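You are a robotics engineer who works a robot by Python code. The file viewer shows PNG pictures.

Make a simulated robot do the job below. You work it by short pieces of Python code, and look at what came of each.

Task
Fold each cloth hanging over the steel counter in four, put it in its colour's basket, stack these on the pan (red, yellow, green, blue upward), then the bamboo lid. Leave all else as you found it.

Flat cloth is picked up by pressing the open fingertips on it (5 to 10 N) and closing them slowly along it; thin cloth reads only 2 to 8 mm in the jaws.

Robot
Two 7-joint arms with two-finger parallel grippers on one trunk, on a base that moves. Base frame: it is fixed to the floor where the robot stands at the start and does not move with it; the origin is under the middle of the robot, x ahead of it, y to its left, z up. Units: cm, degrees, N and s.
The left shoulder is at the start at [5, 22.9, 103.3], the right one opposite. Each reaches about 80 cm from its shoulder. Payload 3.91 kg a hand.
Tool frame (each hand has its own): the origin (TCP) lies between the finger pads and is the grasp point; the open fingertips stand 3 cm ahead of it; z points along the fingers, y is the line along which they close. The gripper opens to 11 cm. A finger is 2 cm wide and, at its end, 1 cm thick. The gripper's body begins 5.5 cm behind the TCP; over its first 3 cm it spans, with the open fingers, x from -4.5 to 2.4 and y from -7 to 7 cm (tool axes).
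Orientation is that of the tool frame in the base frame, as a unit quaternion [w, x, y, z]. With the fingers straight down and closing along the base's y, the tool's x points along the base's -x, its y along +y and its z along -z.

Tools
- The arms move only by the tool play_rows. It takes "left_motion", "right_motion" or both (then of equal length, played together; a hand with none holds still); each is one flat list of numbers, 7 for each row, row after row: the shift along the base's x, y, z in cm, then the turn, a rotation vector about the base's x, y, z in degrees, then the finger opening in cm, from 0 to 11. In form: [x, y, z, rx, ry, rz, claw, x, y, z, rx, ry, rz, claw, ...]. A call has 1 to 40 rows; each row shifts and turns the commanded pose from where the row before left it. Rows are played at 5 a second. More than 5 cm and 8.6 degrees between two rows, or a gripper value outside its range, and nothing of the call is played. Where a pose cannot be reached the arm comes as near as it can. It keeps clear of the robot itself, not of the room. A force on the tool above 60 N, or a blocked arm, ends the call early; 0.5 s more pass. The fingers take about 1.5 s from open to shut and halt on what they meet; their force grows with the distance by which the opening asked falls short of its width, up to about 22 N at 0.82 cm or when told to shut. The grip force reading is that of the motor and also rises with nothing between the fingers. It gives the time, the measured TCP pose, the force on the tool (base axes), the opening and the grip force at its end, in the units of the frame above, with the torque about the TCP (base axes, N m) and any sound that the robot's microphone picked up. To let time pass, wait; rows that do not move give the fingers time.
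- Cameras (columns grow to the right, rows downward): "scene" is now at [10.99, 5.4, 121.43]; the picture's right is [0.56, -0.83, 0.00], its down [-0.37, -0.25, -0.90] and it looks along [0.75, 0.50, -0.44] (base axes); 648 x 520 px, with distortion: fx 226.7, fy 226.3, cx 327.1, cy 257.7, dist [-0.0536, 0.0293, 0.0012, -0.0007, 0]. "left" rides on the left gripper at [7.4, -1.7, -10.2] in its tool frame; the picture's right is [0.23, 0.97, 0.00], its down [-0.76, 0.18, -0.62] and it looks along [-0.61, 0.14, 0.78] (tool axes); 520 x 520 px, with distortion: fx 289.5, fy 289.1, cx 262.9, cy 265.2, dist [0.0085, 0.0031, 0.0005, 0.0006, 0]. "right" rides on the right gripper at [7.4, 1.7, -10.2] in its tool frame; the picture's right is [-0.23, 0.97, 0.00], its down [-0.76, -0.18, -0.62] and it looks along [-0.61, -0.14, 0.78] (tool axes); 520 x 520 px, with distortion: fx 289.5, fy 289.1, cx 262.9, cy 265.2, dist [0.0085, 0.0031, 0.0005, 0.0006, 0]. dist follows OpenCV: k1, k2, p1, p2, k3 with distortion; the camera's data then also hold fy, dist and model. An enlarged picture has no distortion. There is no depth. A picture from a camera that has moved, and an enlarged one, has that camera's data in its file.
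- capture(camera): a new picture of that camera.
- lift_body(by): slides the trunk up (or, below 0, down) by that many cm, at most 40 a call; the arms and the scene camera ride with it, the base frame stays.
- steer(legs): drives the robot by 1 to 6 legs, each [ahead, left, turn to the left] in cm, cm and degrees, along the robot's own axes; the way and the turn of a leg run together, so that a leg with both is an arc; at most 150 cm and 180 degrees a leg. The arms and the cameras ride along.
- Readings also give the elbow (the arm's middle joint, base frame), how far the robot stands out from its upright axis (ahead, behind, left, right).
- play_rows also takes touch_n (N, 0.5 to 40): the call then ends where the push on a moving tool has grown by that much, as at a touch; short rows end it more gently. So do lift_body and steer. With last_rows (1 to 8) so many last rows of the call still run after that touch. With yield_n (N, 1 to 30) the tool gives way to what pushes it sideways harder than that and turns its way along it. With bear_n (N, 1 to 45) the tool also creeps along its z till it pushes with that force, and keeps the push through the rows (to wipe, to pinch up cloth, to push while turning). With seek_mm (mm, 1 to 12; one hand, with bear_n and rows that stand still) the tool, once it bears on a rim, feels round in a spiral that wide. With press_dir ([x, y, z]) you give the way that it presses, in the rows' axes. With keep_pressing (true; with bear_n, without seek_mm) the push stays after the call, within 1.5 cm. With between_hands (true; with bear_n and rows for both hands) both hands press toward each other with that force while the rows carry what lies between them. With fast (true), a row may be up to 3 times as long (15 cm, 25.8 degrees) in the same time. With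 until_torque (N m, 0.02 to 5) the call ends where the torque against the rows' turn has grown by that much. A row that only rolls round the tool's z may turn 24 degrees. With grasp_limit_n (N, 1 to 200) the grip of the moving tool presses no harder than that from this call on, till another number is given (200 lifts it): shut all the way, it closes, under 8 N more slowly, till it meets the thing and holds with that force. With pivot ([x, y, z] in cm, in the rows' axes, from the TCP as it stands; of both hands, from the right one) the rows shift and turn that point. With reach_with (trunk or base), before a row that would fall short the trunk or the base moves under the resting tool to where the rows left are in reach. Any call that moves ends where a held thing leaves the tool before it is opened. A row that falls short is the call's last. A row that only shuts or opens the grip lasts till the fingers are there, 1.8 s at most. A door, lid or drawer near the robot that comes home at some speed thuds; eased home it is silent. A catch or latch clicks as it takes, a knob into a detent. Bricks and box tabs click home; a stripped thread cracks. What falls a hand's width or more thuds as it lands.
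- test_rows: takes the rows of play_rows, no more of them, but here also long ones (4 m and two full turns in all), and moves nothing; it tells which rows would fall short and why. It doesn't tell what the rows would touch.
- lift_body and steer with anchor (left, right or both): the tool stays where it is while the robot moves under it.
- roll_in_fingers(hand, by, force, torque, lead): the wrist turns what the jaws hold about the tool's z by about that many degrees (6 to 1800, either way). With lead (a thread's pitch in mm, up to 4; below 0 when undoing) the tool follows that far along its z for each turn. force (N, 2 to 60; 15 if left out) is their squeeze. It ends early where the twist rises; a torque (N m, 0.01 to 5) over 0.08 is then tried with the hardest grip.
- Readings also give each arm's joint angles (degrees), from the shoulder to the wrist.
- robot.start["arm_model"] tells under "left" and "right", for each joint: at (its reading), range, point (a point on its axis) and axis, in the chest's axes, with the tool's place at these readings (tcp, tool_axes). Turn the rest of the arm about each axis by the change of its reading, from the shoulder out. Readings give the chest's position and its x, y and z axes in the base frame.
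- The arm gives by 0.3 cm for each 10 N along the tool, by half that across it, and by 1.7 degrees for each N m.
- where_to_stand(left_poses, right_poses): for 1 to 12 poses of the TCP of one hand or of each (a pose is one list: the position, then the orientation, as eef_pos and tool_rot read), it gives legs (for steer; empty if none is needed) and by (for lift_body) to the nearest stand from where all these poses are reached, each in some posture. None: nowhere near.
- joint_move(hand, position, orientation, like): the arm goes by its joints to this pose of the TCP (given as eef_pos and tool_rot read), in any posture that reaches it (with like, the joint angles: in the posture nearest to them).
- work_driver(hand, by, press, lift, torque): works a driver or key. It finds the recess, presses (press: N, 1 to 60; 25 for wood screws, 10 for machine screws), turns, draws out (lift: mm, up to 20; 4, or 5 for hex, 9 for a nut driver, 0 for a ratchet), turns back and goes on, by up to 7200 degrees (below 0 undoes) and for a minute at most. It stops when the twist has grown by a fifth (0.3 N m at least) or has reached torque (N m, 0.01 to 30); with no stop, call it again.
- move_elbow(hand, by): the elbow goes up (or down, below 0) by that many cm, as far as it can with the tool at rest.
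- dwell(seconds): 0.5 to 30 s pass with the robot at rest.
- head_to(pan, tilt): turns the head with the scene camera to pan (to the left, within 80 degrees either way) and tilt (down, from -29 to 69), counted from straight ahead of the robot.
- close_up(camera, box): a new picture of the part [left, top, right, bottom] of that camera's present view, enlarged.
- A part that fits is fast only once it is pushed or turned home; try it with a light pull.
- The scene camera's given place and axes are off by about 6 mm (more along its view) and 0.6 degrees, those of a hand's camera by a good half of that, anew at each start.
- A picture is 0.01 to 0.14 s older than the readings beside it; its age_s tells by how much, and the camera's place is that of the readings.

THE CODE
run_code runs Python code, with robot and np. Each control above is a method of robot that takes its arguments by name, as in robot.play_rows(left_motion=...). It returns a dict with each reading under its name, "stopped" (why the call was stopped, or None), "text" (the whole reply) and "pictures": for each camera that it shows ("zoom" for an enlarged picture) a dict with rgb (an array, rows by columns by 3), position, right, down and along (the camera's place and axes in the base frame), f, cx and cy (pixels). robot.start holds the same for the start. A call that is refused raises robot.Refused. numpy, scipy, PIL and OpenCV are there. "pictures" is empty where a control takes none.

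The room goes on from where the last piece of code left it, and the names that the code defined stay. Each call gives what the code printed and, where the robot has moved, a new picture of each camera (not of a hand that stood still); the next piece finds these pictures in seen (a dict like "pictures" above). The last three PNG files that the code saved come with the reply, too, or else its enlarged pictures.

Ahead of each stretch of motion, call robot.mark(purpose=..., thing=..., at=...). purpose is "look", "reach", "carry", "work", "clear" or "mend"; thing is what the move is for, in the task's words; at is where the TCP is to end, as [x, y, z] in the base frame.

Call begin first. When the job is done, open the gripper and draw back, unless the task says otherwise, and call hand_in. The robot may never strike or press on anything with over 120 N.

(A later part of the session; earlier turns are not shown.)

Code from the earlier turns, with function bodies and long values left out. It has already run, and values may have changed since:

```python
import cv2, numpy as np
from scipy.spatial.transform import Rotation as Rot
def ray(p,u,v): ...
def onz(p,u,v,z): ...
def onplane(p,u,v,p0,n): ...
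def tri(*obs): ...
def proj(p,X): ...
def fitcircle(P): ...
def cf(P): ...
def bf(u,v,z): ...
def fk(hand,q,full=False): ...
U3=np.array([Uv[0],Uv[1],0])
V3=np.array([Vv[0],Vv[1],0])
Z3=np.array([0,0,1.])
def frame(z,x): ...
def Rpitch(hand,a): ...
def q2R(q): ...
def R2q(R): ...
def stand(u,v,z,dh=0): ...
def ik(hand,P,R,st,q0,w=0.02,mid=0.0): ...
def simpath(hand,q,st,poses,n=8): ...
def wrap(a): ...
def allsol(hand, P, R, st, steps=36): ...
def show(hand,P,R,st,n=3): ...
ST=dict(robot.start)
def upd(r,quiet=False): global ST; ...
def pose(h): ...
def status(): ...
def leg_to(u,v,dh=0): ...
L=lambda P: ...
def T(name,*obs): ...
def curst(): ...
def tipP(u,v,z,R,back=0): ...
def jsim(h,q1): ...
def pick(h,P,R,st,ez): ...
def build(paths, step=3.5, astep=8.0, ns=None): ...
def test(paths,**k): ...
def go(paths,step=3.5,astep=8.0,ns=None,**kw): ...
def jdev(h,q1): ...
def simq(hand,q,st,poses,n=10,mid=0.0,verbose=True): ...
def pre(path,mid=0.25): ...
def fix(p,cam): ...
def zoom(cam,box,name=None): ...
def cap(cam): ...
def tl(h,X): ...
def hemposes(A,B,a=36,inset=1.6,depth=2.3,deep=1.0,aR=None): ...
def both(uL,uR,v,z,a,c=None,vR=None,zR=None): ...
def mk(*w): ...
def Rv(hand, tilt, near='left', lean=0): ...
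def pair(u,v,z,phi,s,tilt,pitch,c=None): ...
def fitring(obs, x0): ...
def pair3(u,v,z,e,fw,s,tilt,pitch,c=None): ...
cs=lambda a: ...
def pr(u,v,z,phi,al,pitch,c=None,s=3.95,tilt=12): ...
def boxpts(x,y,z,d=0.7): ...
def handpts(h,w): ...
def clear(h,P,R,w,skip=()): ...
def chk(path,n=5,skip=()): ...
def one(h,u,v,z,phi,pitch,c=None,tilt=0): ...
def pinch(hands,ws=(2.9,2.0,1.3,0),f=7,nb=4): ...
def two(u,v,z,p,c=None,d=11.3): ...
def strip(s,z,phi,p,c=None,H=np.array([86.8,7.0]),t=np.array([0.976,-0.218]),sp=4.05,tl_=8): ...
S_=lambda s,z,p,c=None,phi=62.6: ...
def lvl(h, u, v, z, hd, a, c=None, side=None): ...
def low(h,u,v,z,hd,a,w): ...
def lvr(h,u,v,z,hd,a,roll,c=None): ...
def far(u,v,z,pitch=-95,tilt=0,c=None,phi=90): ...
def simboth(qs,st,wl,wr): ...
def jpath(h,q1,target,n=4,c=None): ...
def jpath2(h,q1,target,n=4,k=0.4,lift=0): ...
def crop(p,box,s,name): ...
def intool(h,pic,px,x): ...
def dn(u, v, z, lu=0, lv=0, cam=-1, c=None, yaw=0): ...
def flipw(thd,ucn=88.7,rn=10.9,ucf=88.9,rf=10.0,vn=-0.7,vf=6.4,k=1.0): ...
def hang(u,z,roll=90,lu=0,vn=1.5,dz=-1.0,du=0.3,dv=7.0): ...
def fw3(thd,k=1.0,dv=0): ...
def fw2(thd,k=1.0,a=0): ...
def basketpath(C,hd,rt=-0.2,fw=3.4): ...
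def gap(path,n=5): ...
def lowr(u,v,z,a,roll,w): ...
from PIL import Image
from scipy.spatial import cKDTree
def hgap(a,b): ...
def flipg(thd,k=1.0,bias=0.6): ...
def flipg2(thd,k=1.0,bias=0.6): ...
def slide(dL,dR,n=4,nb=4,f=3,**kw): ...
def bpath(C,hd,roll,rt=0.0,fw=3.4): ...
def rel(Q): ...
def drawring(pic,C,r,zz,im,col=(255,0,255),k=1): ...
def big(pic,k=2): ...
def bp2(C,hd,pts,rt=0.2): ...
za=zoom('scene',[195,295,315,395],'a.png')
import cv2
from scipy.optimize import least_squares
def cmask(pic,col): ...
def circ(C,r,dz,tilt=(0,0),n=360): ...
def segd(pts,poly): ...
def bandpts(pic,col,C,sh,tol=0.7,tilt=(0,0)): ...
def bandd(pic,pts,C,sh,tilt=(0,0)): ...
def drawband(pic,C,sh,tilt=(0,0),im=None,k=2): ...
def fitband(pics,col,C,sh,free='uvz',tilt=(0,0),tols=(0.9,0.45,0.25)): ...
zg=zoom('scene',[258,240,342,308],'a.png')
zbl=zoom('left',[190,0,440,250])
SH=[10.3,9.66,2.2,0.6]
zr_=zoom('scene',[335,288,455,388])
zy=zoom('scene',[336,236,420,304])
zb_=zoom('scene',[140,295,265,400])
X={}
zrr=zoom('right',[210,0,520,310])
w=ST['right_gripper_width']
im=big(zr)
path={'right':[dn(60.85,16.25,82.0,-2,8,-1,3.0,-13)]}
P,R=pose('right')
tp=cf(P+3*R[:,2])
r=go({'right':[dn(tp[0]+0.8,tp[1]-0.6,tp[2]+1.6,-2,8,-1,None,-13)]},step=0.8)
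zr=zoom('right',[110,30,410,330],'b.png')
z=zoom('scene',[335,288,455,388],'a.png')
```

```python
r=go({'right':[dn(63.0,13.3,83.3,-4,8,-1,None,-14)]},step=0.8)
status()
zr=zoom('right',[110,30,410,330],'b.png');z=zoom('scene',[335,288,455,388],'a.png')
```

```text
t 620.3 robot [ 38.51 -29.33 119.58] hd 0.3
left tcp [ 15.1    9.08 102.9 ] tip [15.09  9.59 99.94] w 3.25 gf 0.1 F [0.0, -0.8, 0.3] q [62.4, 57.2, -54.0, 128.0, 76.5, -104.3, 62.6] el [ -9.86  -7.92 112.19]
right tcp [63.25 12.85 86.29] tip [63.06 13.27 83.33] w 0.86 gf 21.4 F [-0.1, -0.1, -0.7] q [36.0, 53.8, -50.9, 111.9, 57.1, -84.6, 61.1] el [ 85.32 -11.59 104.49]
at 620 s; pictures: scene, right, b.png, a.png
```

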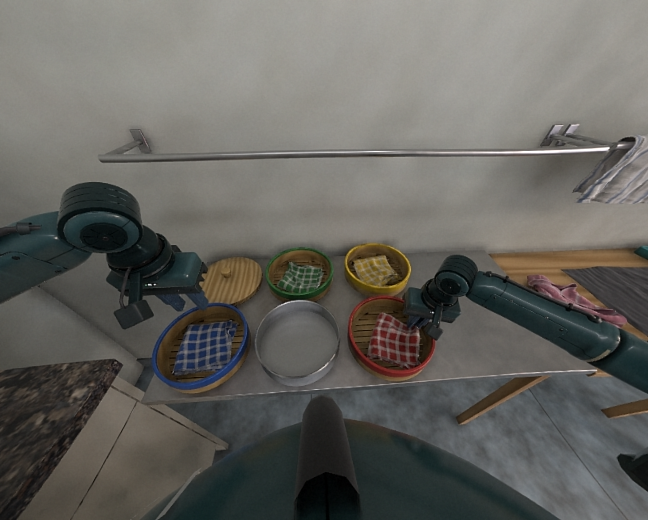

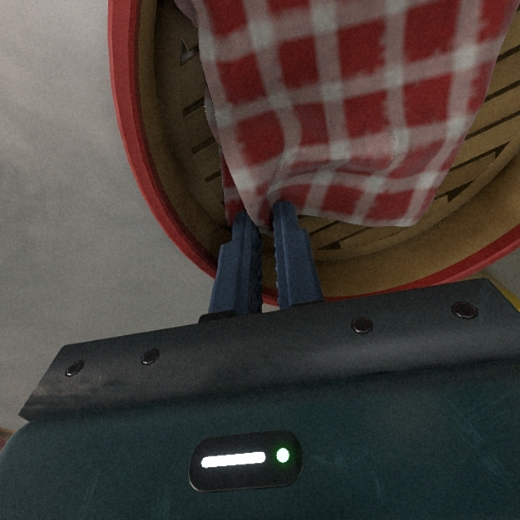

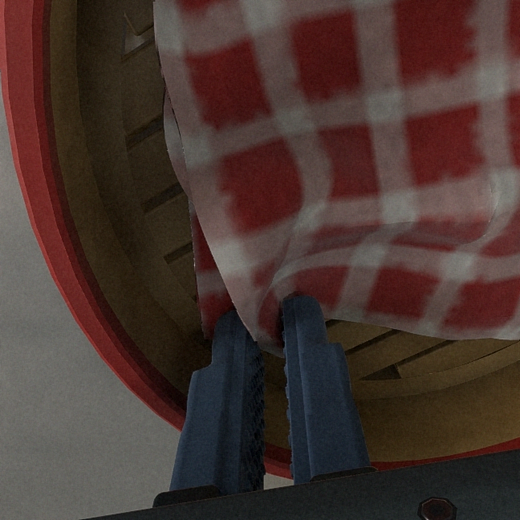

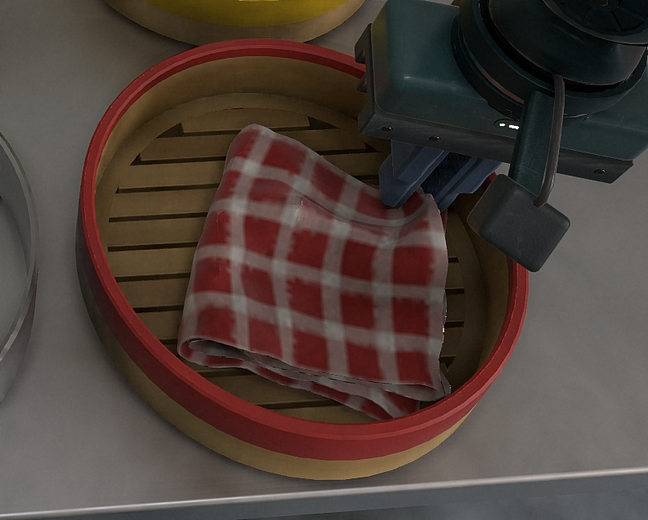

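```python
prr=seen['right']
xr=fitband([prr],'red',[56.5,11.0,85.4],SH,'uvz',tols=(0.8,0.5,0.25))
def rimp(C,ang,z,lean=15,c=None,r=9.98,left=False):
    a=np.radians(ang);rad=np.cos(a)*U3+np.sin(a)*V3;tan=-np.sin(a)*U3+np.cos(a)*V3
    if left: tan=-tan
    l=np.radians(lean);R=frame(-np.cos(l)*Z3+np.sin(l)*tan,-tan)
    tip=bf(C[0],C[1],z)+r*rad+np.tan(l)*1.4*tan
    return (tip-3*R[:,2],R,c)
path={'right':[dn(63.2,13.2,82.6,-5,8,-1,None,-14),dn(63.5,13.1,82.7,-5,8,-1,2.1,-14),dn(63.7,12.8,86.5,-4,10,-1,2.2,-15),rimp(xr[:2],-18,87.3,15,2.2)]}
test(path);pre(path);chk(path)
robot.mark(purpose='clear',thing='red cloth',at=list(map(float,path['right'][-1][0])))
r=go(path,step=[1,1,2,2.5],ns=[1,3,0,0]);print(r['stopped'])
status()
zr=zoom('right',[110,30,410,330],'b.png');z=zoom('scene',[335,288,455,388],'a.png')
```

```text
red C [57.   11.39 85.53] tilt [0. 0.] shape [10.3   9.66  2.2   0.6 ] med 0.043 [318]
6 rows: every row is in reach
  right [ 36.  55. -52. 111.  58. -82.  61.] 0.0 elbow [ 85.63 -11.82 104.85] min z 104.5
  right [ 37.  56. -54. 111.  59. -81.  61.] 0.0 elbow [ 85.97 -11.87 105.38] min z 104.9
  right [ 41.  59. -53. 117.  61. -84.  65.] 0.0 elbow [ 86.88 -11.85 107.12] min z 105.6
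  right [ 38.  67. -56. 129.  52. -86.  75.] 0.0 elbow [ 89.   -14.65 109.41] min z 107.3
right [((0.6, 'red'), (4.6, 'red')), ((-0.4, 'red'), (4.7, 'red')), ((-0.3, 'red'), (5.5, 'red')), ((0.8, 'red'), (8.7, 'red'))]
None
t 622.5 robot [ 38.51 -29.33 119.58] hd 0.3
left tcp [ 15.1    9.06 102.9 ] tip [15.09  9.57 99.94] w 3.25 gf 0.0 F [0.5, -0.8, 0.2] q [62.4, 57.2, -53.9, 128.0, 76.5, -104.3, 62.6] el [ -9.86  -7.92 112.19]
right tcp [66.39  7.9  90.1 ] tip [66.61  8.65 87.2 ] w 2.12 gf 0.0 F [-0.1, -0.3, -0.5] q [31.7, 65.1, -48.9, 129.2, 50.3, -87.9, 73.1] el [ 88.65 -15.29 107.99]
at 623 s; pictures: scene, right, b.png, a.png
```

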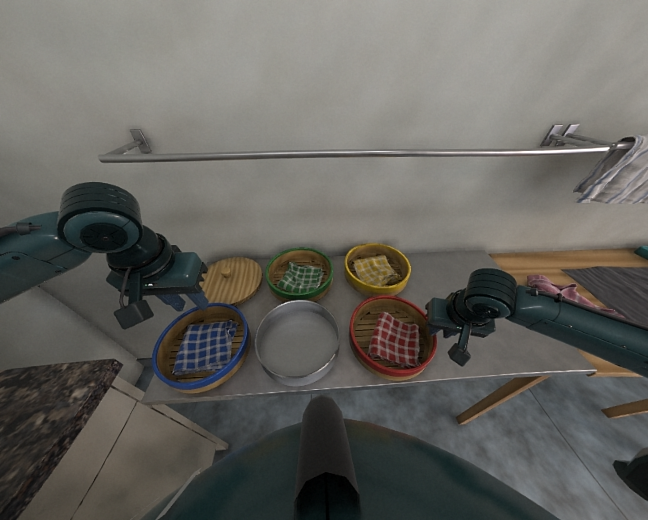

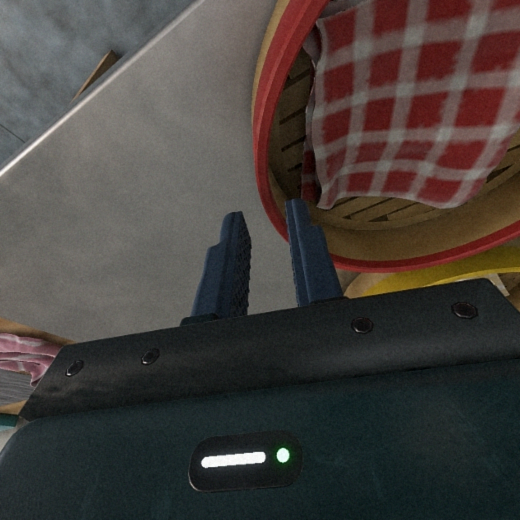

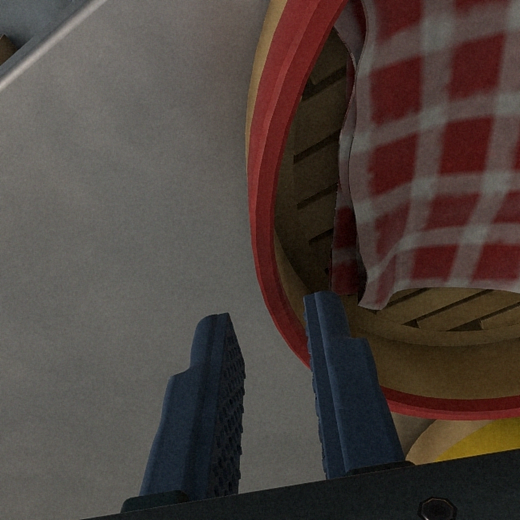

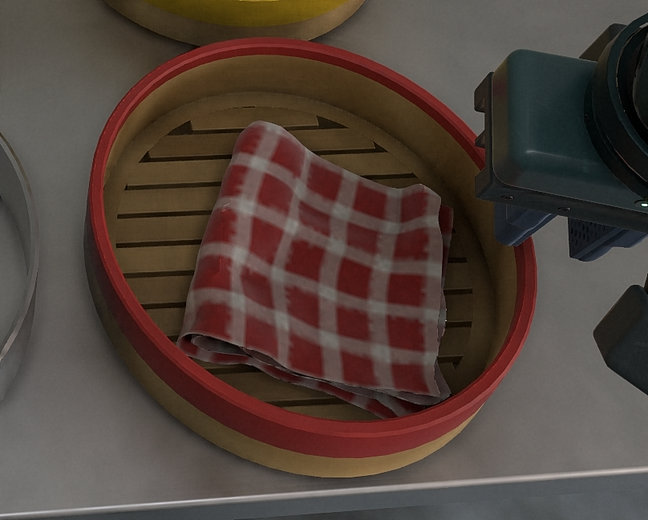

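```python
prr=seen['right']
xr=fitband([prr],'red',[57.3,11.3,85.4],SH,'uvz',tols=(0.8,0.5,0.25))
xs=fitband([z],'red',X['red'][:3],SH,'uvz',tols=(1.0,0.5,0.25))
from scipy.ndimage import map_coordinates,gaussian_filter
def edgefit(pic,C,r,angs,win=0.35,free='uvr',dz=0.0,it=3,show=None):
    g=gaussian_filter(pic['rgb'].astype(float),(0.8,0.8,0));x=np.array([*C[:3],r],float);idx=[i for i,k in enumerate('uvzr') if k in free]
    for k in range(it):
        pts=[]
        for a in np.radians(angs):
            rs=x[3]+np.linspace(-win,win,41);Q=np.array([bf(x[0]+q*np.cos(a),x[1]+q*np.sin(a),x[2]+dz) for q in rs]);p=proj(pic,Q)
            if p.min()<2 or p[:,0].max()>g.shape[1]-3 or p[:,1].max()>g.shape[0]-3: continue
            pr_=np.stack([map_coordinates(g[...,c],[p[:,1],p[:,0]],order=1) for c in range(3)],1);d=np.linalg.norm(np.gradient(pr_,axis=0),axis=1);pts.append(p[d.argmax()])
        pts=np.array(pts)
        def f(y):
            w=x.copy();w[idx]=y;return np.array([np.linalg.norm(cf(onz(pic,a,b,w[2]+dz))[:2]-w[:2])-w[3] for a,b in pts])
        s=least_squares(f,x[idx],loss='cauchy',f_scale=0.04);x[idx]=s.x;win=max(0.12,win*0.6)
    print('edge',x.round(2),'med',np.median(np.abs(s.fun)).round(3),len(pts));return x,pts
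zp=zoom('scene',[235,292,360,392])
pts=[(108,268),(116,205),(140,148),(185,94),(250,56),(345,41),(420,54),(490,97),(532,160),(546,228),(537,295),(505,358),(450,405),(385,431),(310,441),(240,432),(175,400),(130,345)]
Q=np.array([cf(onz(zp,a,b,86.1)) for a,b in pts]);print(fitcircle(Q))
c,rr,_=fitcircle(Q)
xp,pp=edgefit(zp,[*c,86.1],rr,np.arange(0,360,4),win=0.12)
im=big(zp);drawring(zp,xp,xp[3],xp[2],im,k=2);drawring(zp,xp,xp[3]-0.25,xp[2],im,col=(0,255,255),k=2);drawring(zp,xp,xp[3],80.6,im,col=(0,255,0),k=2)
Image.fromarray(im).save('a.png');Image.fromarray(drawband(prr,xr[:3],SH)).save('b.png')
```

```text
red C [56.99 10.39 86.09] tilt [0. 0.] shape [10.3   9.66  2.2   0.6 ] med 0.028 [283]
red C [56.55 10.42 85.89] tilt [0. 0.] shape [10.3   9.66  2.2   0.6 ] med 0.025 [1058]
(array([33.82, 10.48]), np.float64(10.070152337397424), np.float64(0.1654763419257624))
edge [33.69 10.4  86.1  10.  ] med 0.018 90
at 623 s; pictures: a.png, b.png
```

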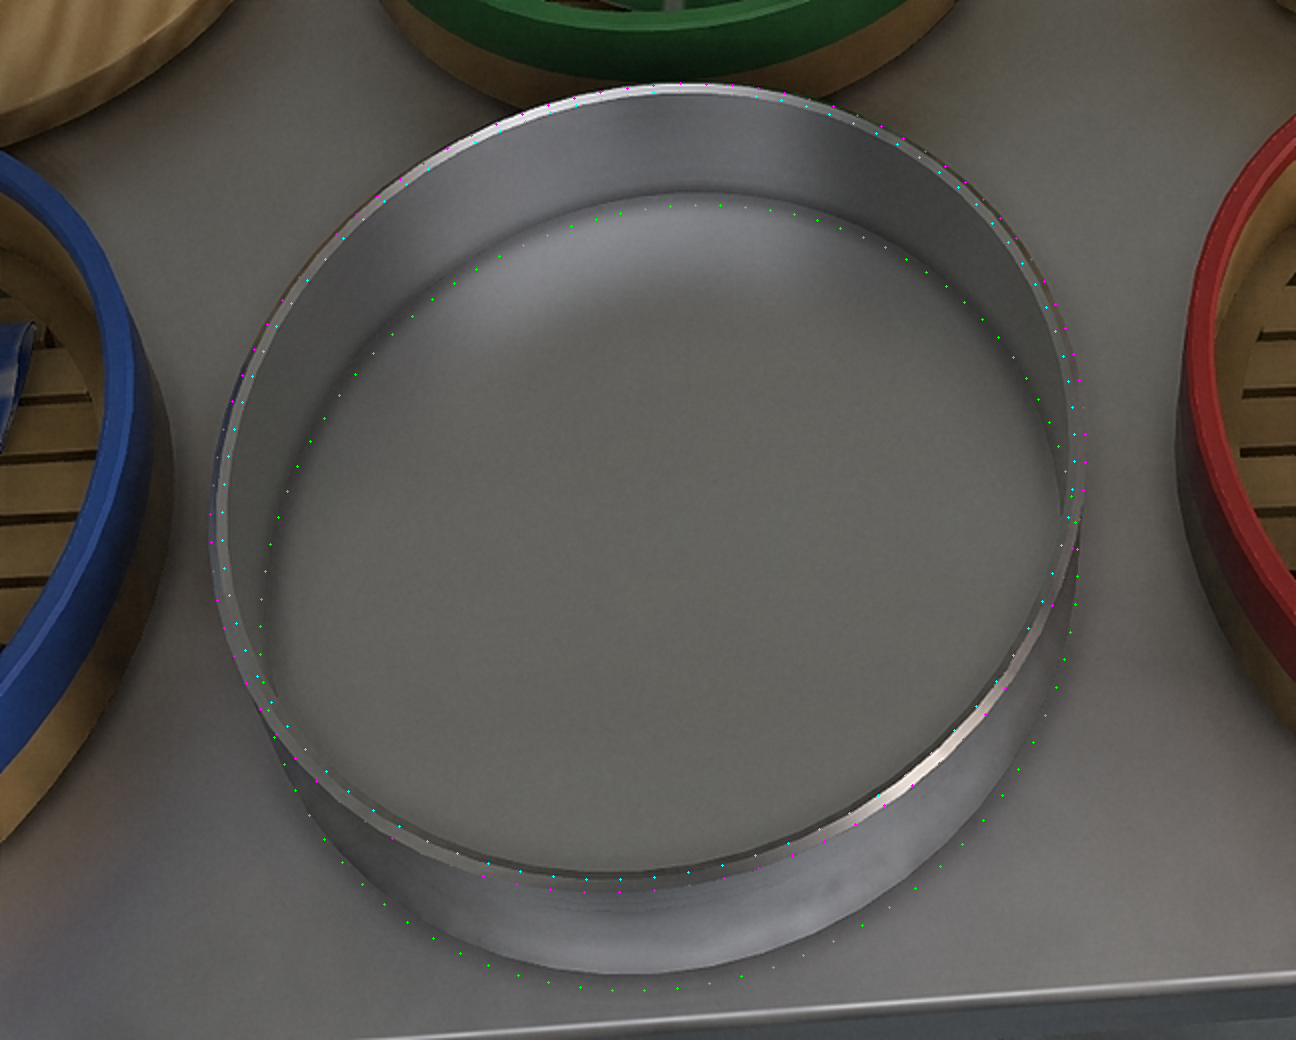

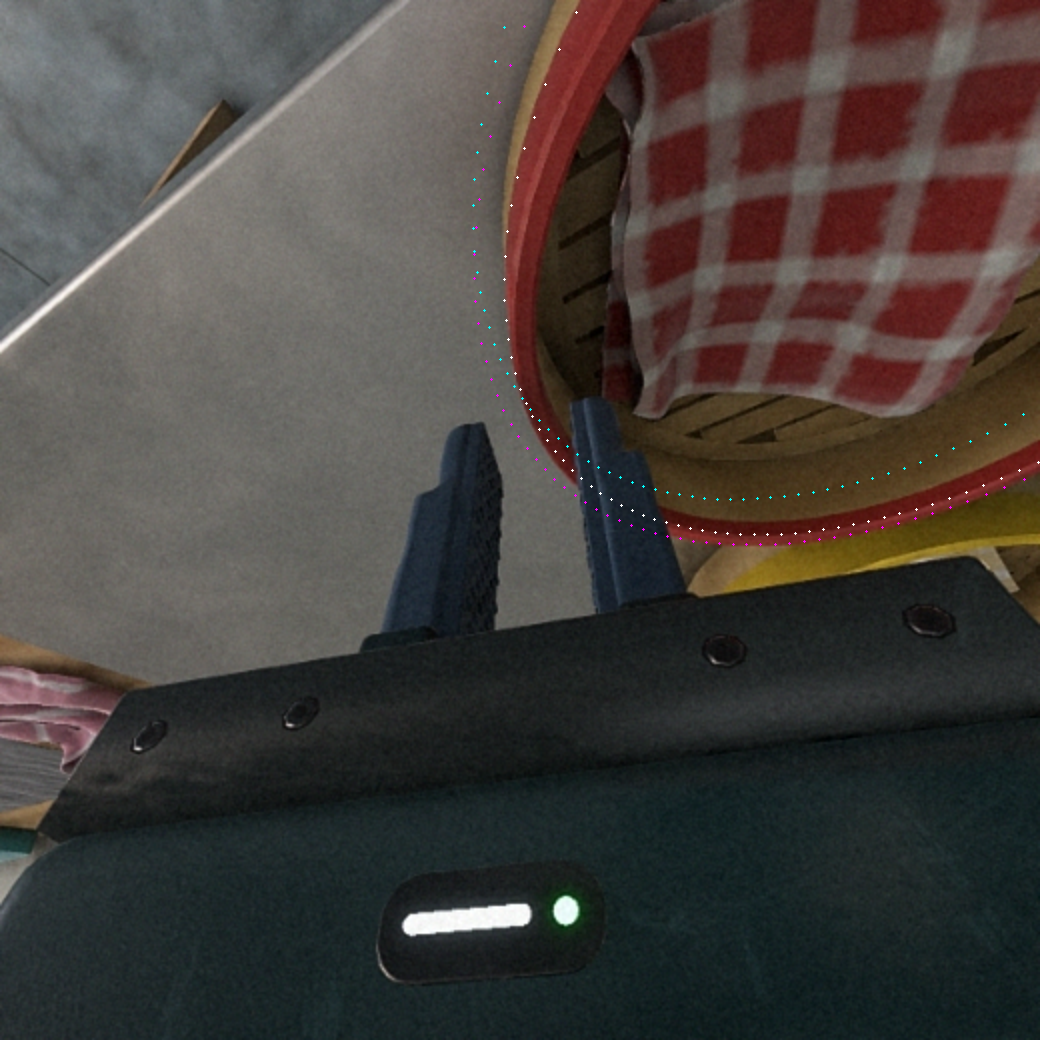

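```python
def bandpts2(pic,col):
    m=cmask(pic,col);cs,_=cv2.findContours(cv2.resize(m,None,fx=2,fy=2,interpolation=cv2.INTER_NEAREST),cv2.RETR_LIST,cv2.CHAIN_APPROX_NONE)
    pts=(np.vstack([c[:,0] for c in cs if len(c)>120]).astype(float)+.5)/2-.5;H,W=m.shape
    pts=pts[(pts[:,0]>3)&(pts[:,1]>3)&(pts[:,0]<W-4)&(pts[:,1]<H-4)][::5]
    g=gaussian_filter(m.astype(float),1.5);gy,gx=np.gradient(g);n=-np.stack([map_coordinates(a,[pts[:,1],pts[:,0]],order=1) for a in(gx,gy)],1);n/=np.linalg.norm(n,axis=1,keepdims=True)+1e-9
    return pts+0.25*n,n
def sil(pic,C,sh,tilt):
    ro,ri,ho,hi=sh;cam=np.array(pic['position']);o=[]
    for r,dzs,sg in((ro,(0,-ho),1),(ri,(0,-hi),-1)):
        X0=circ(C,r,0,tilt,720);c=X0[:-1].mean(0);near=((X0-c)*(cam-X0))[:,:2].sum(1)>0
        X1=circ(C,r,dzs[1],tilt,720);X_=np.where((near if sg>0 else ~near)[:,None],X1,X0)
        ok=(X_-cam)@np.array(pic['along'])>3;P=proj(pic,X_);t=np.gradient(P,axis=0);n=np.c_[t[:,1],-t[:,0]];n/=np.linalg.norm(n,axis=1,keepdims=True)+1e-9
        Pc=proj(pic,c+(X_-c)*0.98);n*=np.sign(((P-Pc)*n).sum(1))[:,None]*sg
        sc=pic['f']/np.linalg.norm(X_-cam,axis=1);o.append((P[ok],n[ok],sc[ok]))
    return [np.concatenate([a[i] for a in o]) for i in range(3)]
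def fitband2(pic,col,C,sh=None,free='uvz',tilt=(0,0),tols=(1.0,0.6,0.35,0.2,0.15),quiet=False):
    sh=SH if sh is None else sh;x=np.array([*C[:3],*tilt,*sh],float);idx=[i for i,k in enumerate('uvzabRrHh') if k in free];pts,nn=bandpts2(pic,col)
    def match(w):
        P,n,sc=sil(pic,w[:3],w[5:],w[3:5]);s0=np.median(sc);d,i=cKDTree(np.c_[P,n*s0*1.5]).query(np.c_[pts,nn*s0*1.5]);return P,n,sc,i
    for tol in tols:
        P,n,sc,i=match(x);k=(np.linalg.norm(pts-P[i],axis=1)<tol*sc[i])&((n[i]*nn).sum(1)>0.85)
        def f(y):
            w=x.copy();w[idx]=y;P,n,sc,i=match(w);return (((pts-P[i])*n[i]).sum(1)/sc[i])[k]
        s=least_squares(f,x[idx],loss='cauchy',f_scale=tol/3,diff_step=None,x_scale=0.1,max_nfev=15);x[idx]=s.x
    if not quiet: print(col,'C',x[:3].round(2),'tilt',x[3:5].round(1),'shape',x[5:].round(2),'med',np.median(np.abs(s.fun)).round(3),k.sum())
    return x
xr=fitband2(prr,'red',[56.7,10.8,85.3]);xs=fitband2(z,'red',[56.55,10.42,85.9])
xs2=fitband2(z,'red',xs[:3],SH,'uvRrHh');xs3=fitband2(z,'red',xs[:3],SH,'uvzab')
pl=cap('left');zpl=zoom('left',[0,0,200,200]);zbl=zoom('left',[190,0,440,250])
xb=fitband2(zbl,'blue',[10.8,11,85.0]);xb2=fitband2(zbl,'blue',[10.8,11,85.0],SH,'uvzab');xbs=fitband2(zb_,'blue',[11.3,10.4,86.2])
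Image.fromarray(drawband(prr,xr[:3],SH)).save('b.png')
im=big(zpl);drawring(zpl,[33.2,11.0],10.0,85.2,im,k=2);Image.fromarray(im).save('a.png')
```

```text
numpy/_core/fromnumeric.py:3860: RuntimeWarning: Mean of empty slice.
  return _methods._mean(a, axis=axis, dtype=dtype,
numpy/_core/_methods.py:144: RuntimeWarning: invalid value encountered in scalar divide
  ret = ret.dtype.type(ret / rcount)
Traceback (most recent call last):
  File "code296", line 27, in <module>
    xr=fitband2(prr,'red',[56.7,10.8,85.3]);xs=fitband2(z,'red',[56.55,10.42,85.9])
  File "code296", line 24, in fitband2
    s=least_squares(f,x[idx],loss='cauchy',f_scale=tol/3,diff_step=None,x_scale=0.1,max_nfev=15);x[idx]=s.x
  File "code296", line 23, in f
    w=x.copy();w[idx]=y;P,n,sc,i=match(w);return (((pts-P[i])*n[i]).sum(1)/sc[i])[k]
                                 ~~~~~^^^
  File "code296", line 19, in match
    P,n,sc=sil(pic,w[:3],w[5:],w[3:5]);s0=np.median(sc);d,i=cKDTree(np.c_[P,n*s0*1.5]).query(np.c_[pts,nn*s0*1.5]);return P,n,sc,i
                                                            ~~~~~~~~~~~~~~~~~~~~~~~~~~~~~~~~^^^^^^^^^^^^^^^^^^^^^^
ValueError: 'x' must be finite, check for nan or inf values
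at 623 s; pictures: none, as the robot has not moved
```

```python
def fitband2(pic,col,C,sh=None,free='uvz',tilt=(0,0),tols=(1.2,1.0,0.8,0.6,0.5,0.35,0.3,0.2,0.2,0.15,0.15,0.15),quiet=False):
    sh=SH if sh is None else sh;x=np.array([*C[:3],*tilt,*sh],float);idx=[i for i,k in enumerate('uvzabRrHh') if k in free];pts,nn=bandpts2(pic,col)
    def res(w):
        P,n,sc=sil(pic,w[:3],w[5:],w[3:5]);s0=np.median(sc);d,i=cKDTree(np.c_[P,n*s0*0.7]).query(np.c_[pts,nn*s0*0.7])
        return ((pts-P[i])*n[i]).sum(1)/sc[i],np.linalg.norm(pts-P[i],axis=1)/sc[i],(n[i]*nn).sum(1)
    for tol in tols:
        e,d,c=res(x);k=(d<tol)&(c>0.85)
        if k.sum()<20: print('too few');break
        J=[]
        for j in idx:
            h=0.3 if j in(3,4) else 0.05;a=x.copy();a[j]+=h;b=x.copy();b[j]-=h;J.append((res(a)[0]-res(b)[0])/(2*h))
        J=np.array(J).T;k&=np.abs(J).max(1)<3;w=1/np.sqrt(1+(e/(tol/3))**2)
        A=(J*w[:,None])[k];dx=np.linalg.solve(A.T@A+0.02*np.eye(len(idx)),-A.T@(e*w)[k]);x[idx]+=np.clip(dx,-1.5,1.5)
    e,d,c=res(x);k=(d<0.3)&(c>0.85)
    if not quiet: print(col,'C',x[:3].round(2),'tilt',x[3:5].round(1),'shape',x[5:].round(2),'med',np.median(np.abs(e[k])).round(3),k.sum())
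    return x
xr=fitband2(prr,'red',[56.7,10.8,85.3]);xs=fitband2(z,'red',[56.55,10.42,85.9])
xs2=fitband2(z,'red',xs[:3],SH,'uvRrHh');xs3=fitband2(z,'red',xs[:3],SH,'uvzab')
pl=cap('left');zpl=zoom('left',[0,0,200,200]);zbl=zoom('left',[190,0,440,250])
xb=fitband2(zbl,'blue',[10.8,11,85.0]);xb2=fitband2(zbl,'blue',[10.8,11,85.0],SH,'uvzab');xbs=fitband2(zb_,'blue',[11.3,10.4,86.2])
Image.fromarray(drawband(prr,xr[:3],SH)).save('b.png')
im=big(zpl);drawring(zpl,[33.2,11.0],10.0,85.2,im,k=2);Image.fromarray(im).save('a.png')
```

```text
red C [56.89 11.78 85.3 ] tilt [0. 0.] shape [10.3   9.66  2.2   0.6 ] med 0.03 372
red C [56.55 10.42 85.9 ] tilt [0. 0.] shape [10.3   9.66  2.2   0.6 ] med 0.023 985
red C [56.57 10.45 85.9 ] tilt [0. 0.] shape [10.31  9.68  2.28  0.71] med 0.022 985
red C [56.55 10.4  85.94] tilt [0.1 0.6] shape [10.3   9.66  2.2   0.6 ] med 0.018 986
blue C [10.76 11.05 84.95] tilt [0. 0.] shape [10.3   9.66  2.2   0.6 ] med 0.071 1110
blue C [10.82 11.08 84.94] tilt [-1.1  1.2] shape [10.3   9.66  2.2   0.6 ] med 0.053 1101
blue C [11.34 10.42 86.35] tilt [0. 0.] shape [10.3   9.66  2.2   0.6 ] med 0.043 1012
at 623 s; pictures: b.png, a.png
```

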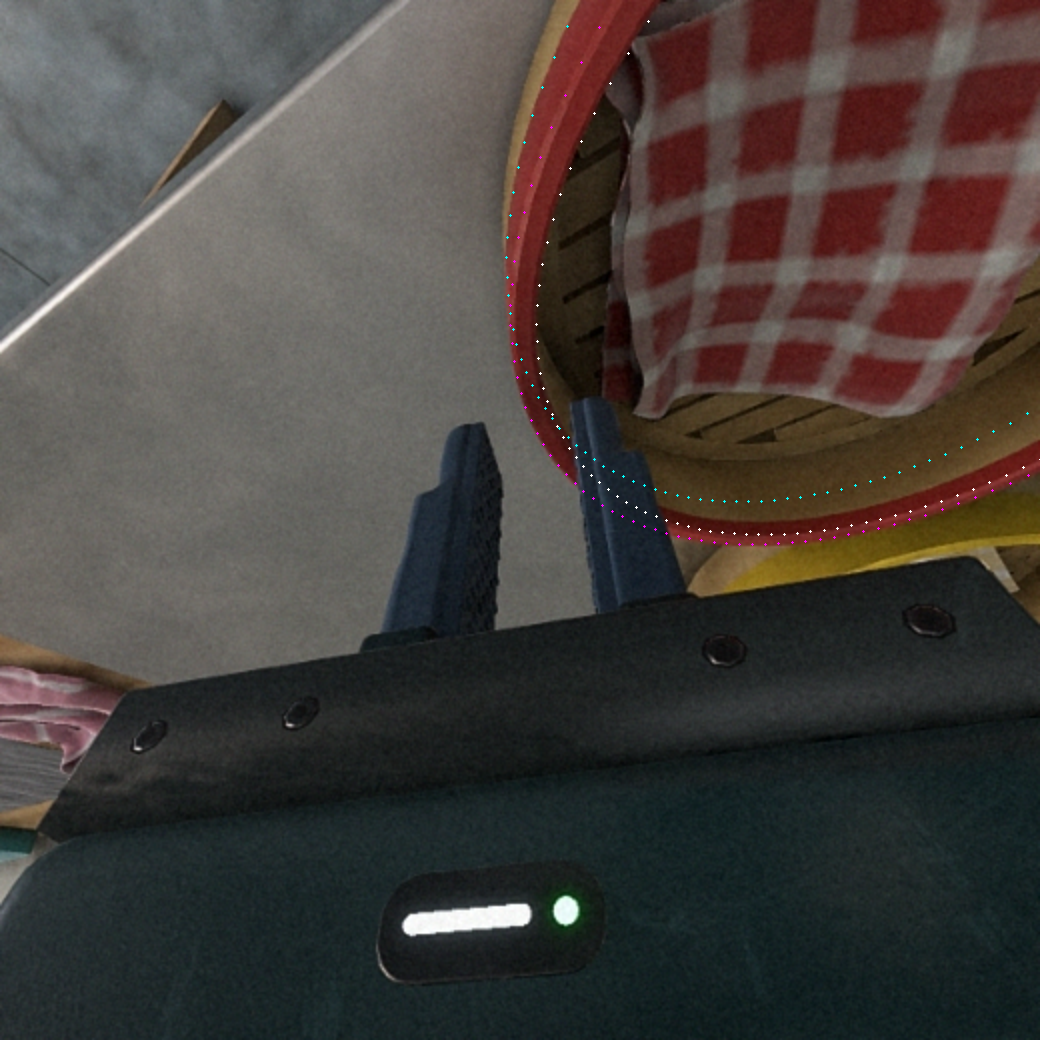

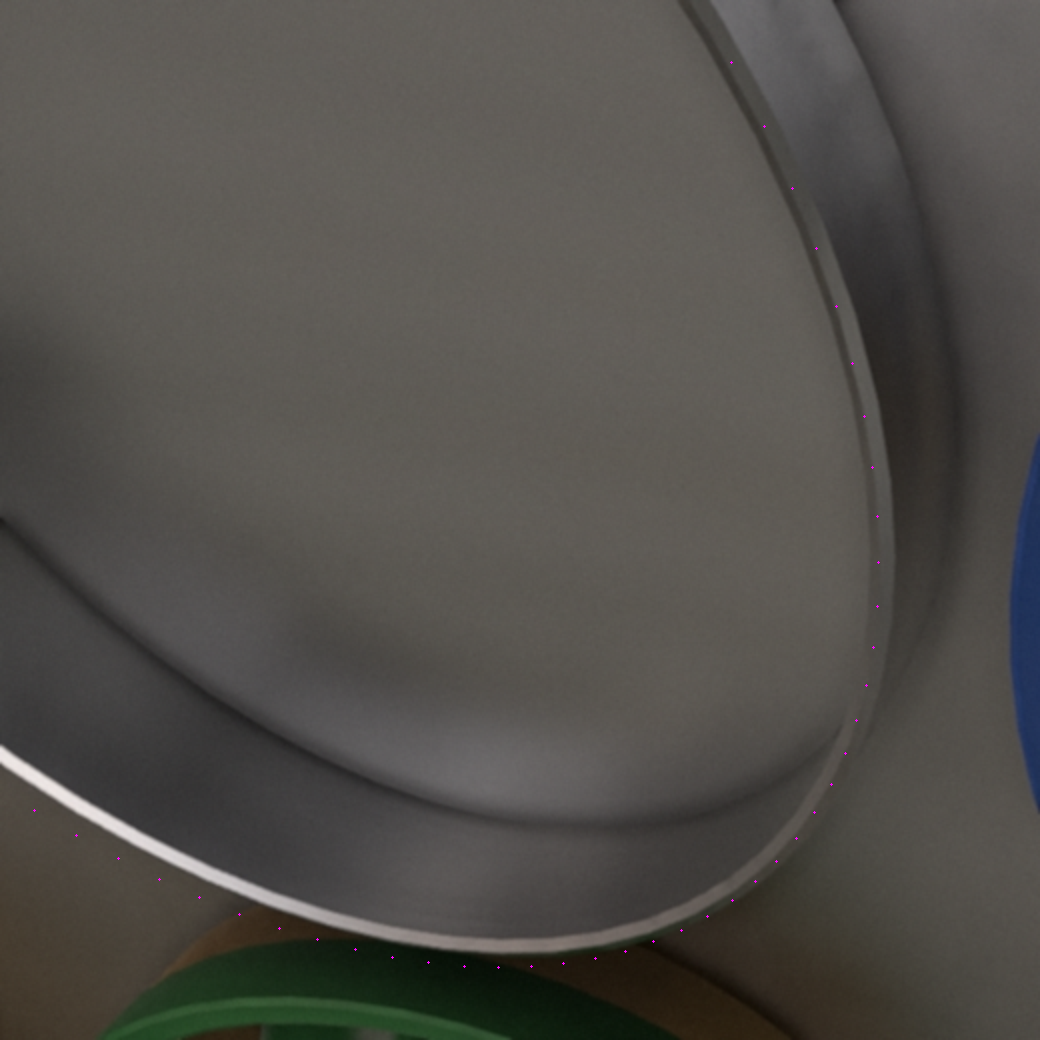

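```python
def fixs(p,roll=-0.57):
    q=dict(p);Rm=Rot.from_rotvec(np.radians(roll)*V3).as_matrix()
    for k in('right','down','along'): q[k]=Rm@np.array(p[k])
    return q
XS={}
for col,pic in(('red',zr_),('yellow',zy),('green',zg),('blue',zb_)): XS[col]=fitband2(fixs(pic),col,X[col][:3],SH,'uvz')
xa=fitband2(fixs(za),'red',[56.8,10.2,85.9])
off=XS['red'][:3]-xa[:3];print(off)
zp2=fixs(zp)
for zz in(85.2,85.6,86.0,86.4):
    Q=np.array([cf(onz(zp2,a,b,zz)) for a,b in pp]);c,rr,sd=fitcircle(Q)
    xq,pq=edgefit(fixs(za),[c[0]-off[0],c[1]-off[1],zz-off[2]],rr,np.arange(-20,60,3),win=0.2,free='r',it=1)
    print(zz,c,round(rr,2),round(sd,3))
im=big(za)
for x,y in pq: cv2.circle(im,(int(2*x),int(2*y)),2,(255,0,255),-1)
Image.fromarray(im[100:800,:400]).save('a.png')
```

```text
red C [57.06 10.24 86.15] tilt [0. 0.] shape [10.3   9.66  2.2   0.6 ] med 0.02 1072
yellow C [58.56 33.53 86.16] tilt [0. 0.] shape [10.3   9.66  2.2   0.6 ] med 0.027 1144
green C [34.05 32.42 86.2 ] tilt [0. 0.] shape [10.3   9.66  2.2   0.6 ] med 0.021 1123
blue C [11.78 10.49 85.93] tilt [0. 0.] shape [10.3   9.66  2.2   0.6 ] med 0.037 1014
red C [57.38 10.09 85.94] tilt [0. 0.] shape [10.3   9.66  2.2   0.6 ] med 0.022 1162
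[-0.32  0.15  0.21]
edge [34.44 10.73 84.99 10.  ] med 0.119 26
85.2 [34.12 10.88] 10.16 0.042
edge [34.48 10.5  85.39  9.97] med 0.036 24
85.6 [34.16 10.65] 10.07 0.042
edge [34.51 10.27 85.79 10.15] med 0.026 22
86.0 [34.2  10.43] 9.99 0.042
edge [34.55 10.04 86.19  9.93] med 0.063 20
86.4 [34.24 10.2 ] 9.91 0.041
at 623 s; pictures: a.png
```

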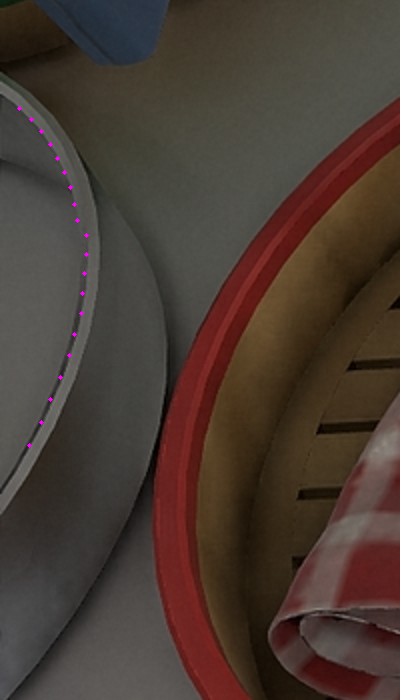

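```python
op=[((x)/2,(y+100)/2) for x,y in((100,245),(97,300),(92,200),(66,140),(30,96),(76,390),(40,460))]
for zz in(85.2,85.6,86.0,86.4):
    Q=np.array([cf(onz(zp2,a,b,zz)) for a,b in pp]);c,rr,sd=fitcircle(Q)
    print(zz,c,round(rr,2),[round(float(np.linalg.norm(cf(onz(fixs(za),a,b,zz-off[2]))[:2]+off[:2]-c)-rr),2) for a,b in op])
```

```text
85.2 [34.12 10.88] 10.16 [-0.31, -0.32, -0.33, -0.29, -0.19, -0.24, -0.28]
85.6 [34.16 10.65] 10.07 [-0.06, -0.06, -0.09, -0.09, -0.03, 0.03, -0.02]
86.0 [34.2  10.43] 9.99 [0.19, 0.2, 0.15, 0.12, 0.14, 0.29, 0.24]
86.4 [34.24 10.2 ] 9.91 [0.44, 0.46, 0.38, 0.32, 0.31, 0.56, 0.5]
at 623 s; pictures: none, as the robot has not moved
```

```python
PAN=np.array([34.17,10.6,85.7])
g=rimp((56.9,11.7),-18,82.6,15,2.0)
robot.mark(purpose='reach',thing='red basket',at=list(map(float,g[0])))
r=go({'right':[rimp((56.9,11.7),-18,85.6,15,2.0),g]},step=1.6);print(r['stopped'],ST['right_contact_force'])
r=go({'right':[(None,None,0.)]});status()
F0=np.array(ST['right_contact_force']);P0,R0=pose('right')
z=zoom('scene',[335,288,455,388]);x0=fitband2(fixs(z),'red',[57.0,10.4,86.15],SH,'uvzab')
robot.mark(purpose='carry',thing='red basket',at=list(map(float,P0-23*U3+4.1*Z3)))
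r=go({'right':[(P0+2*Z3,R0,None),(P0+7.0*Z3-1.0*U3,R0,None)]},step=[1.0,1.8]);print(r['stopped'])
status();print(ST['right_wrist_torque'])
z=zoom('scene',[325,275,455,380],'a.png')
```

```text
None [-0.5, -0.3, -0.5]
t 624.5 robot [ 38.51 -29.33 119.58] hd 0.3
left tcp [ 15.1    9.08 102.89] tip [15.09  9.59 99.93] w 3.25 gf 0.0 F [0.0, -0.9, 0.4] q [62.4, 57.2, -54.0, 128.0, 76.5, -104.3, 62.6] el [ -9.86  -7.92 112.19]
right tcp [66.24  8.26 85.45] tip [66.49  9.   82.55] w 0.66 gf 21.8 F [-0.5, -0.3, -0.4] q [27.9, 62.0, -52.1, 124.1, 43.7, -83.2, 73.0] el [ 87.79 -15.55 106.09]
red C [56.98 10.58 86.11] tilt [ 0.2 -0. ] shape [10.3   9.66  2.2   0.6 ] med 0.02 906
None
t 626.0 robot [ 38.51 -29.33 119.64] hd 0.3
left tcp [ 15.12   9.08 102.89] tip [15.11  9.6  99.93] w 3.25 gf 0.0 F [0.1, -0.7, 0.3] q [62.4, 57.2, -54.0, 128.0, 76.4, -104.2, 62.6] el [ -9.83  -7.92 112.28]
right tcp [65.25  8.29 92.55] tip [65.51  9.02 89.65] w 0.65 gf 22.2 F [-0.2, -0.4, -2.6] q [36.1, 62.4, -48.5, 130.3, 53.0, -94.0, 74.6] el [ 88.   -13.74 107.79]
[-0.12, -0.06, 0.04]
at 626 s; pictures: scene, right, a.png
```

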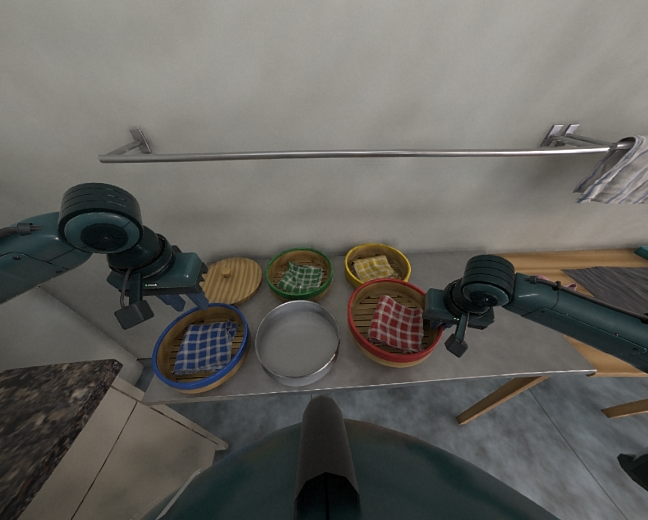

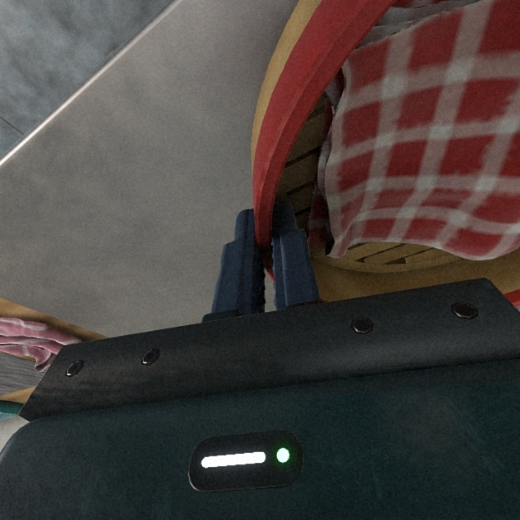

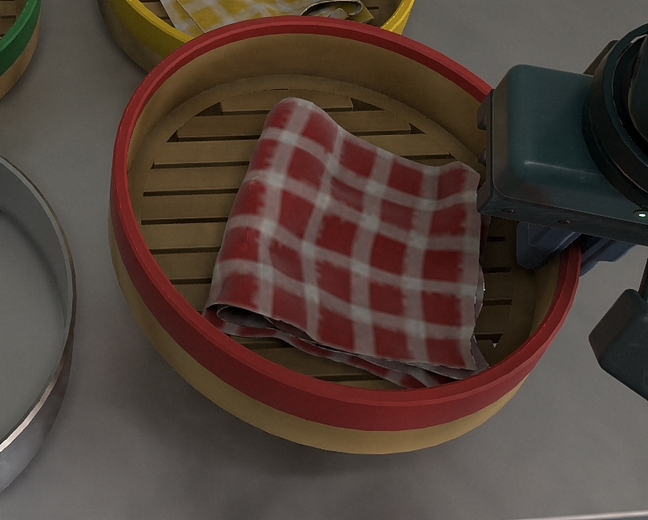

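```python
x1=fitband2(fixs(z),'red',[56.0,10.6,93.0],SH,'uvzab')
x1r=fitband2(seen['right'],'red',[55.9,11.8,92.2],SH,'uvzab')
Image.fromarray(drawband(fixs(z),x1[:3],SH,x1[3:5])).save('a.png')
```

```text
red C [55.99 10.6  93.  ] tilt [-0.2 -0.6] shape [10.3   9.66  2.2   0.6 ] med 0.021 951
red C [55.79 11.72 92.96] tilt [1.2 1.1] shape [10.3   9.66  2.2   0.6 ] med 0.01 218
at 626 s; pictures: a.png
```

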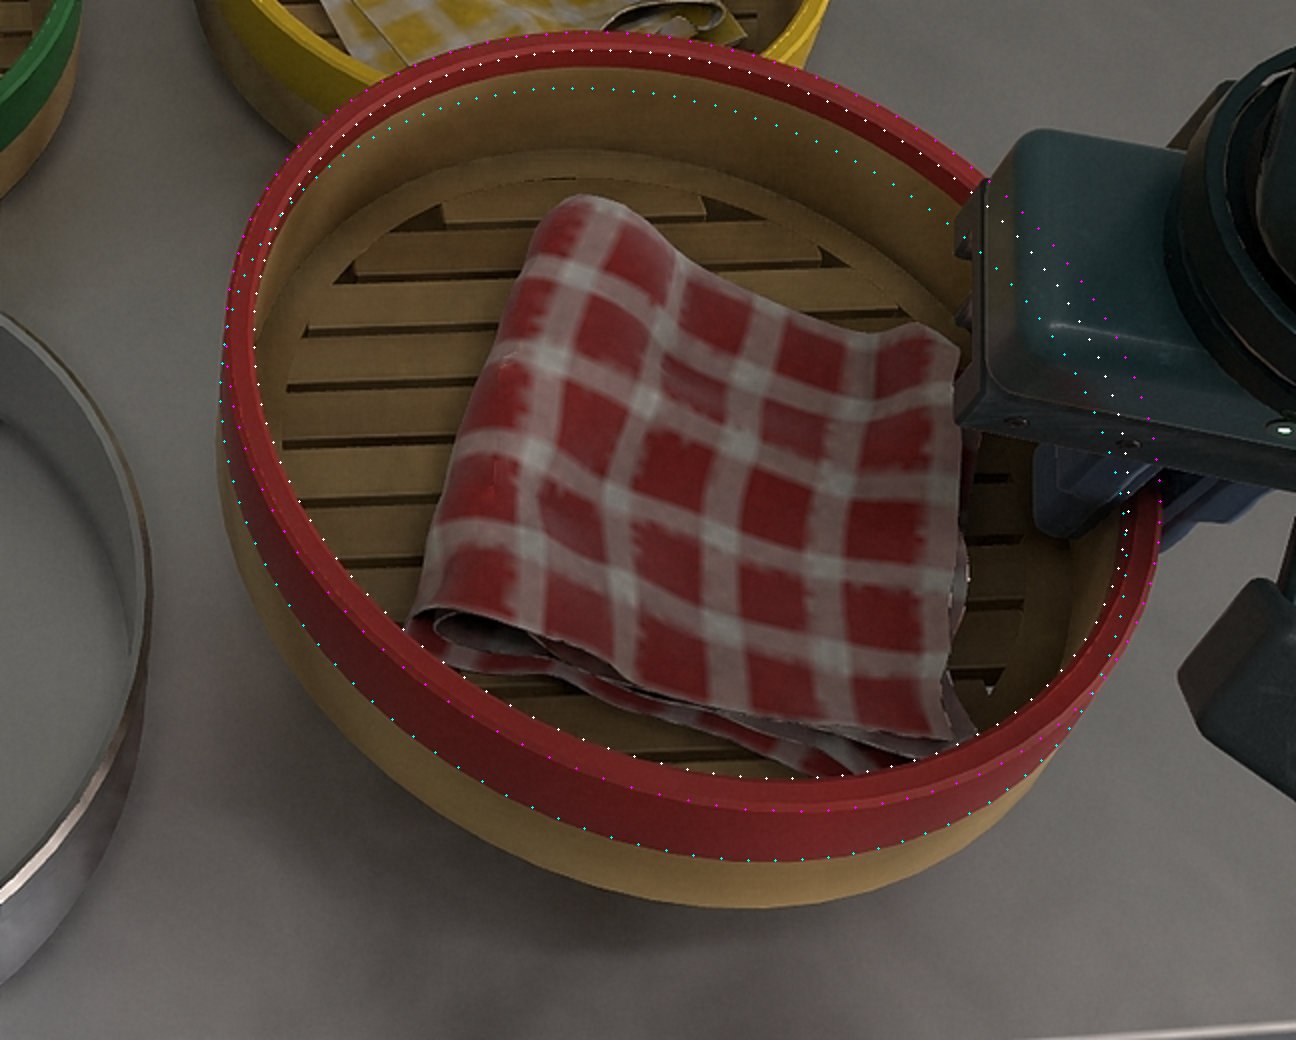

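```python
def heldmove(h,Ccur,Ctar,tilt=(0,0)):
    # move the held ring (scene-frame centre Ccur) to Ctar and take out its tilt
    P,R=pose(h);Rm=Rot.from_rotvec(-np.radians(tilt[0])*U3-np.radians(tilt[1])*V3).as_matrix()
    c0=bf(*Ccur[:3]);c1=bf(*Ctar[:3]);return (c1+Rm@(P-c0),Rm@R,None)
w1=heldmove('right',x1,[37.5,10.6,93.0],(-0.3,-0.6));w2=heldmove('right',x1,[PAN[0],PAN[1],91.7],(-0.3,-0.6))
path={'right':[w1,w2]};test(path);pre(path)
r=go(path,step=[2.6,1.3]);print(r['stopped'])
status()
z=zoom('scene',[230,275,365,385],'a.png')
x2=fitband2(fixs(z),'red',[PAN[0],PAN[1],91.7],SH,'uvzab')
zl=zoom('left',[0,0,220,220],'b.png')
```

```text
8 rows: every row is in reach
  right [  50.   27.  -67.  122.   44. -111.   95.] 0.0 elbow [ 73.51  -1.88 101.84] min z 101.8
  right [  55.   23.  -75.  117.   45. -107.  101.] 0.0 elbow [ 71.19   0.17 103.13] min z 102.0
None
t 628.7 robot [ 38.51 -29.33 119.53] hd 0.3
left tcp [ 15.1    9.09 102.89] tip [15.09  9.6  99.93] w 3.25 gf 0.0 F [0.3, -1.1, 0.4] q [62.5, 57.2, -53.9, 128.0, 76.5, -104.4, 62.6] el [ -9.87  -7.94 112.2 ]
right tcp [43.44  8.31 91.14] tip [43.65  9.04 88.24] w 0.65 gf 21.8 F [-0.4, -0.3, -2.1] q [59.4, 23.7, -79.2, 117.2, 49.2, -103.6, 103.6] el [ 71.72   1.19 104.99]
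red C [34.48 10.39 91.67] tilt [0. 0.] shape [10.3   9.66  2.2   0.6 ] med 0.02 786
at 629 s; pictures: scene, right, a.png, b.png
```

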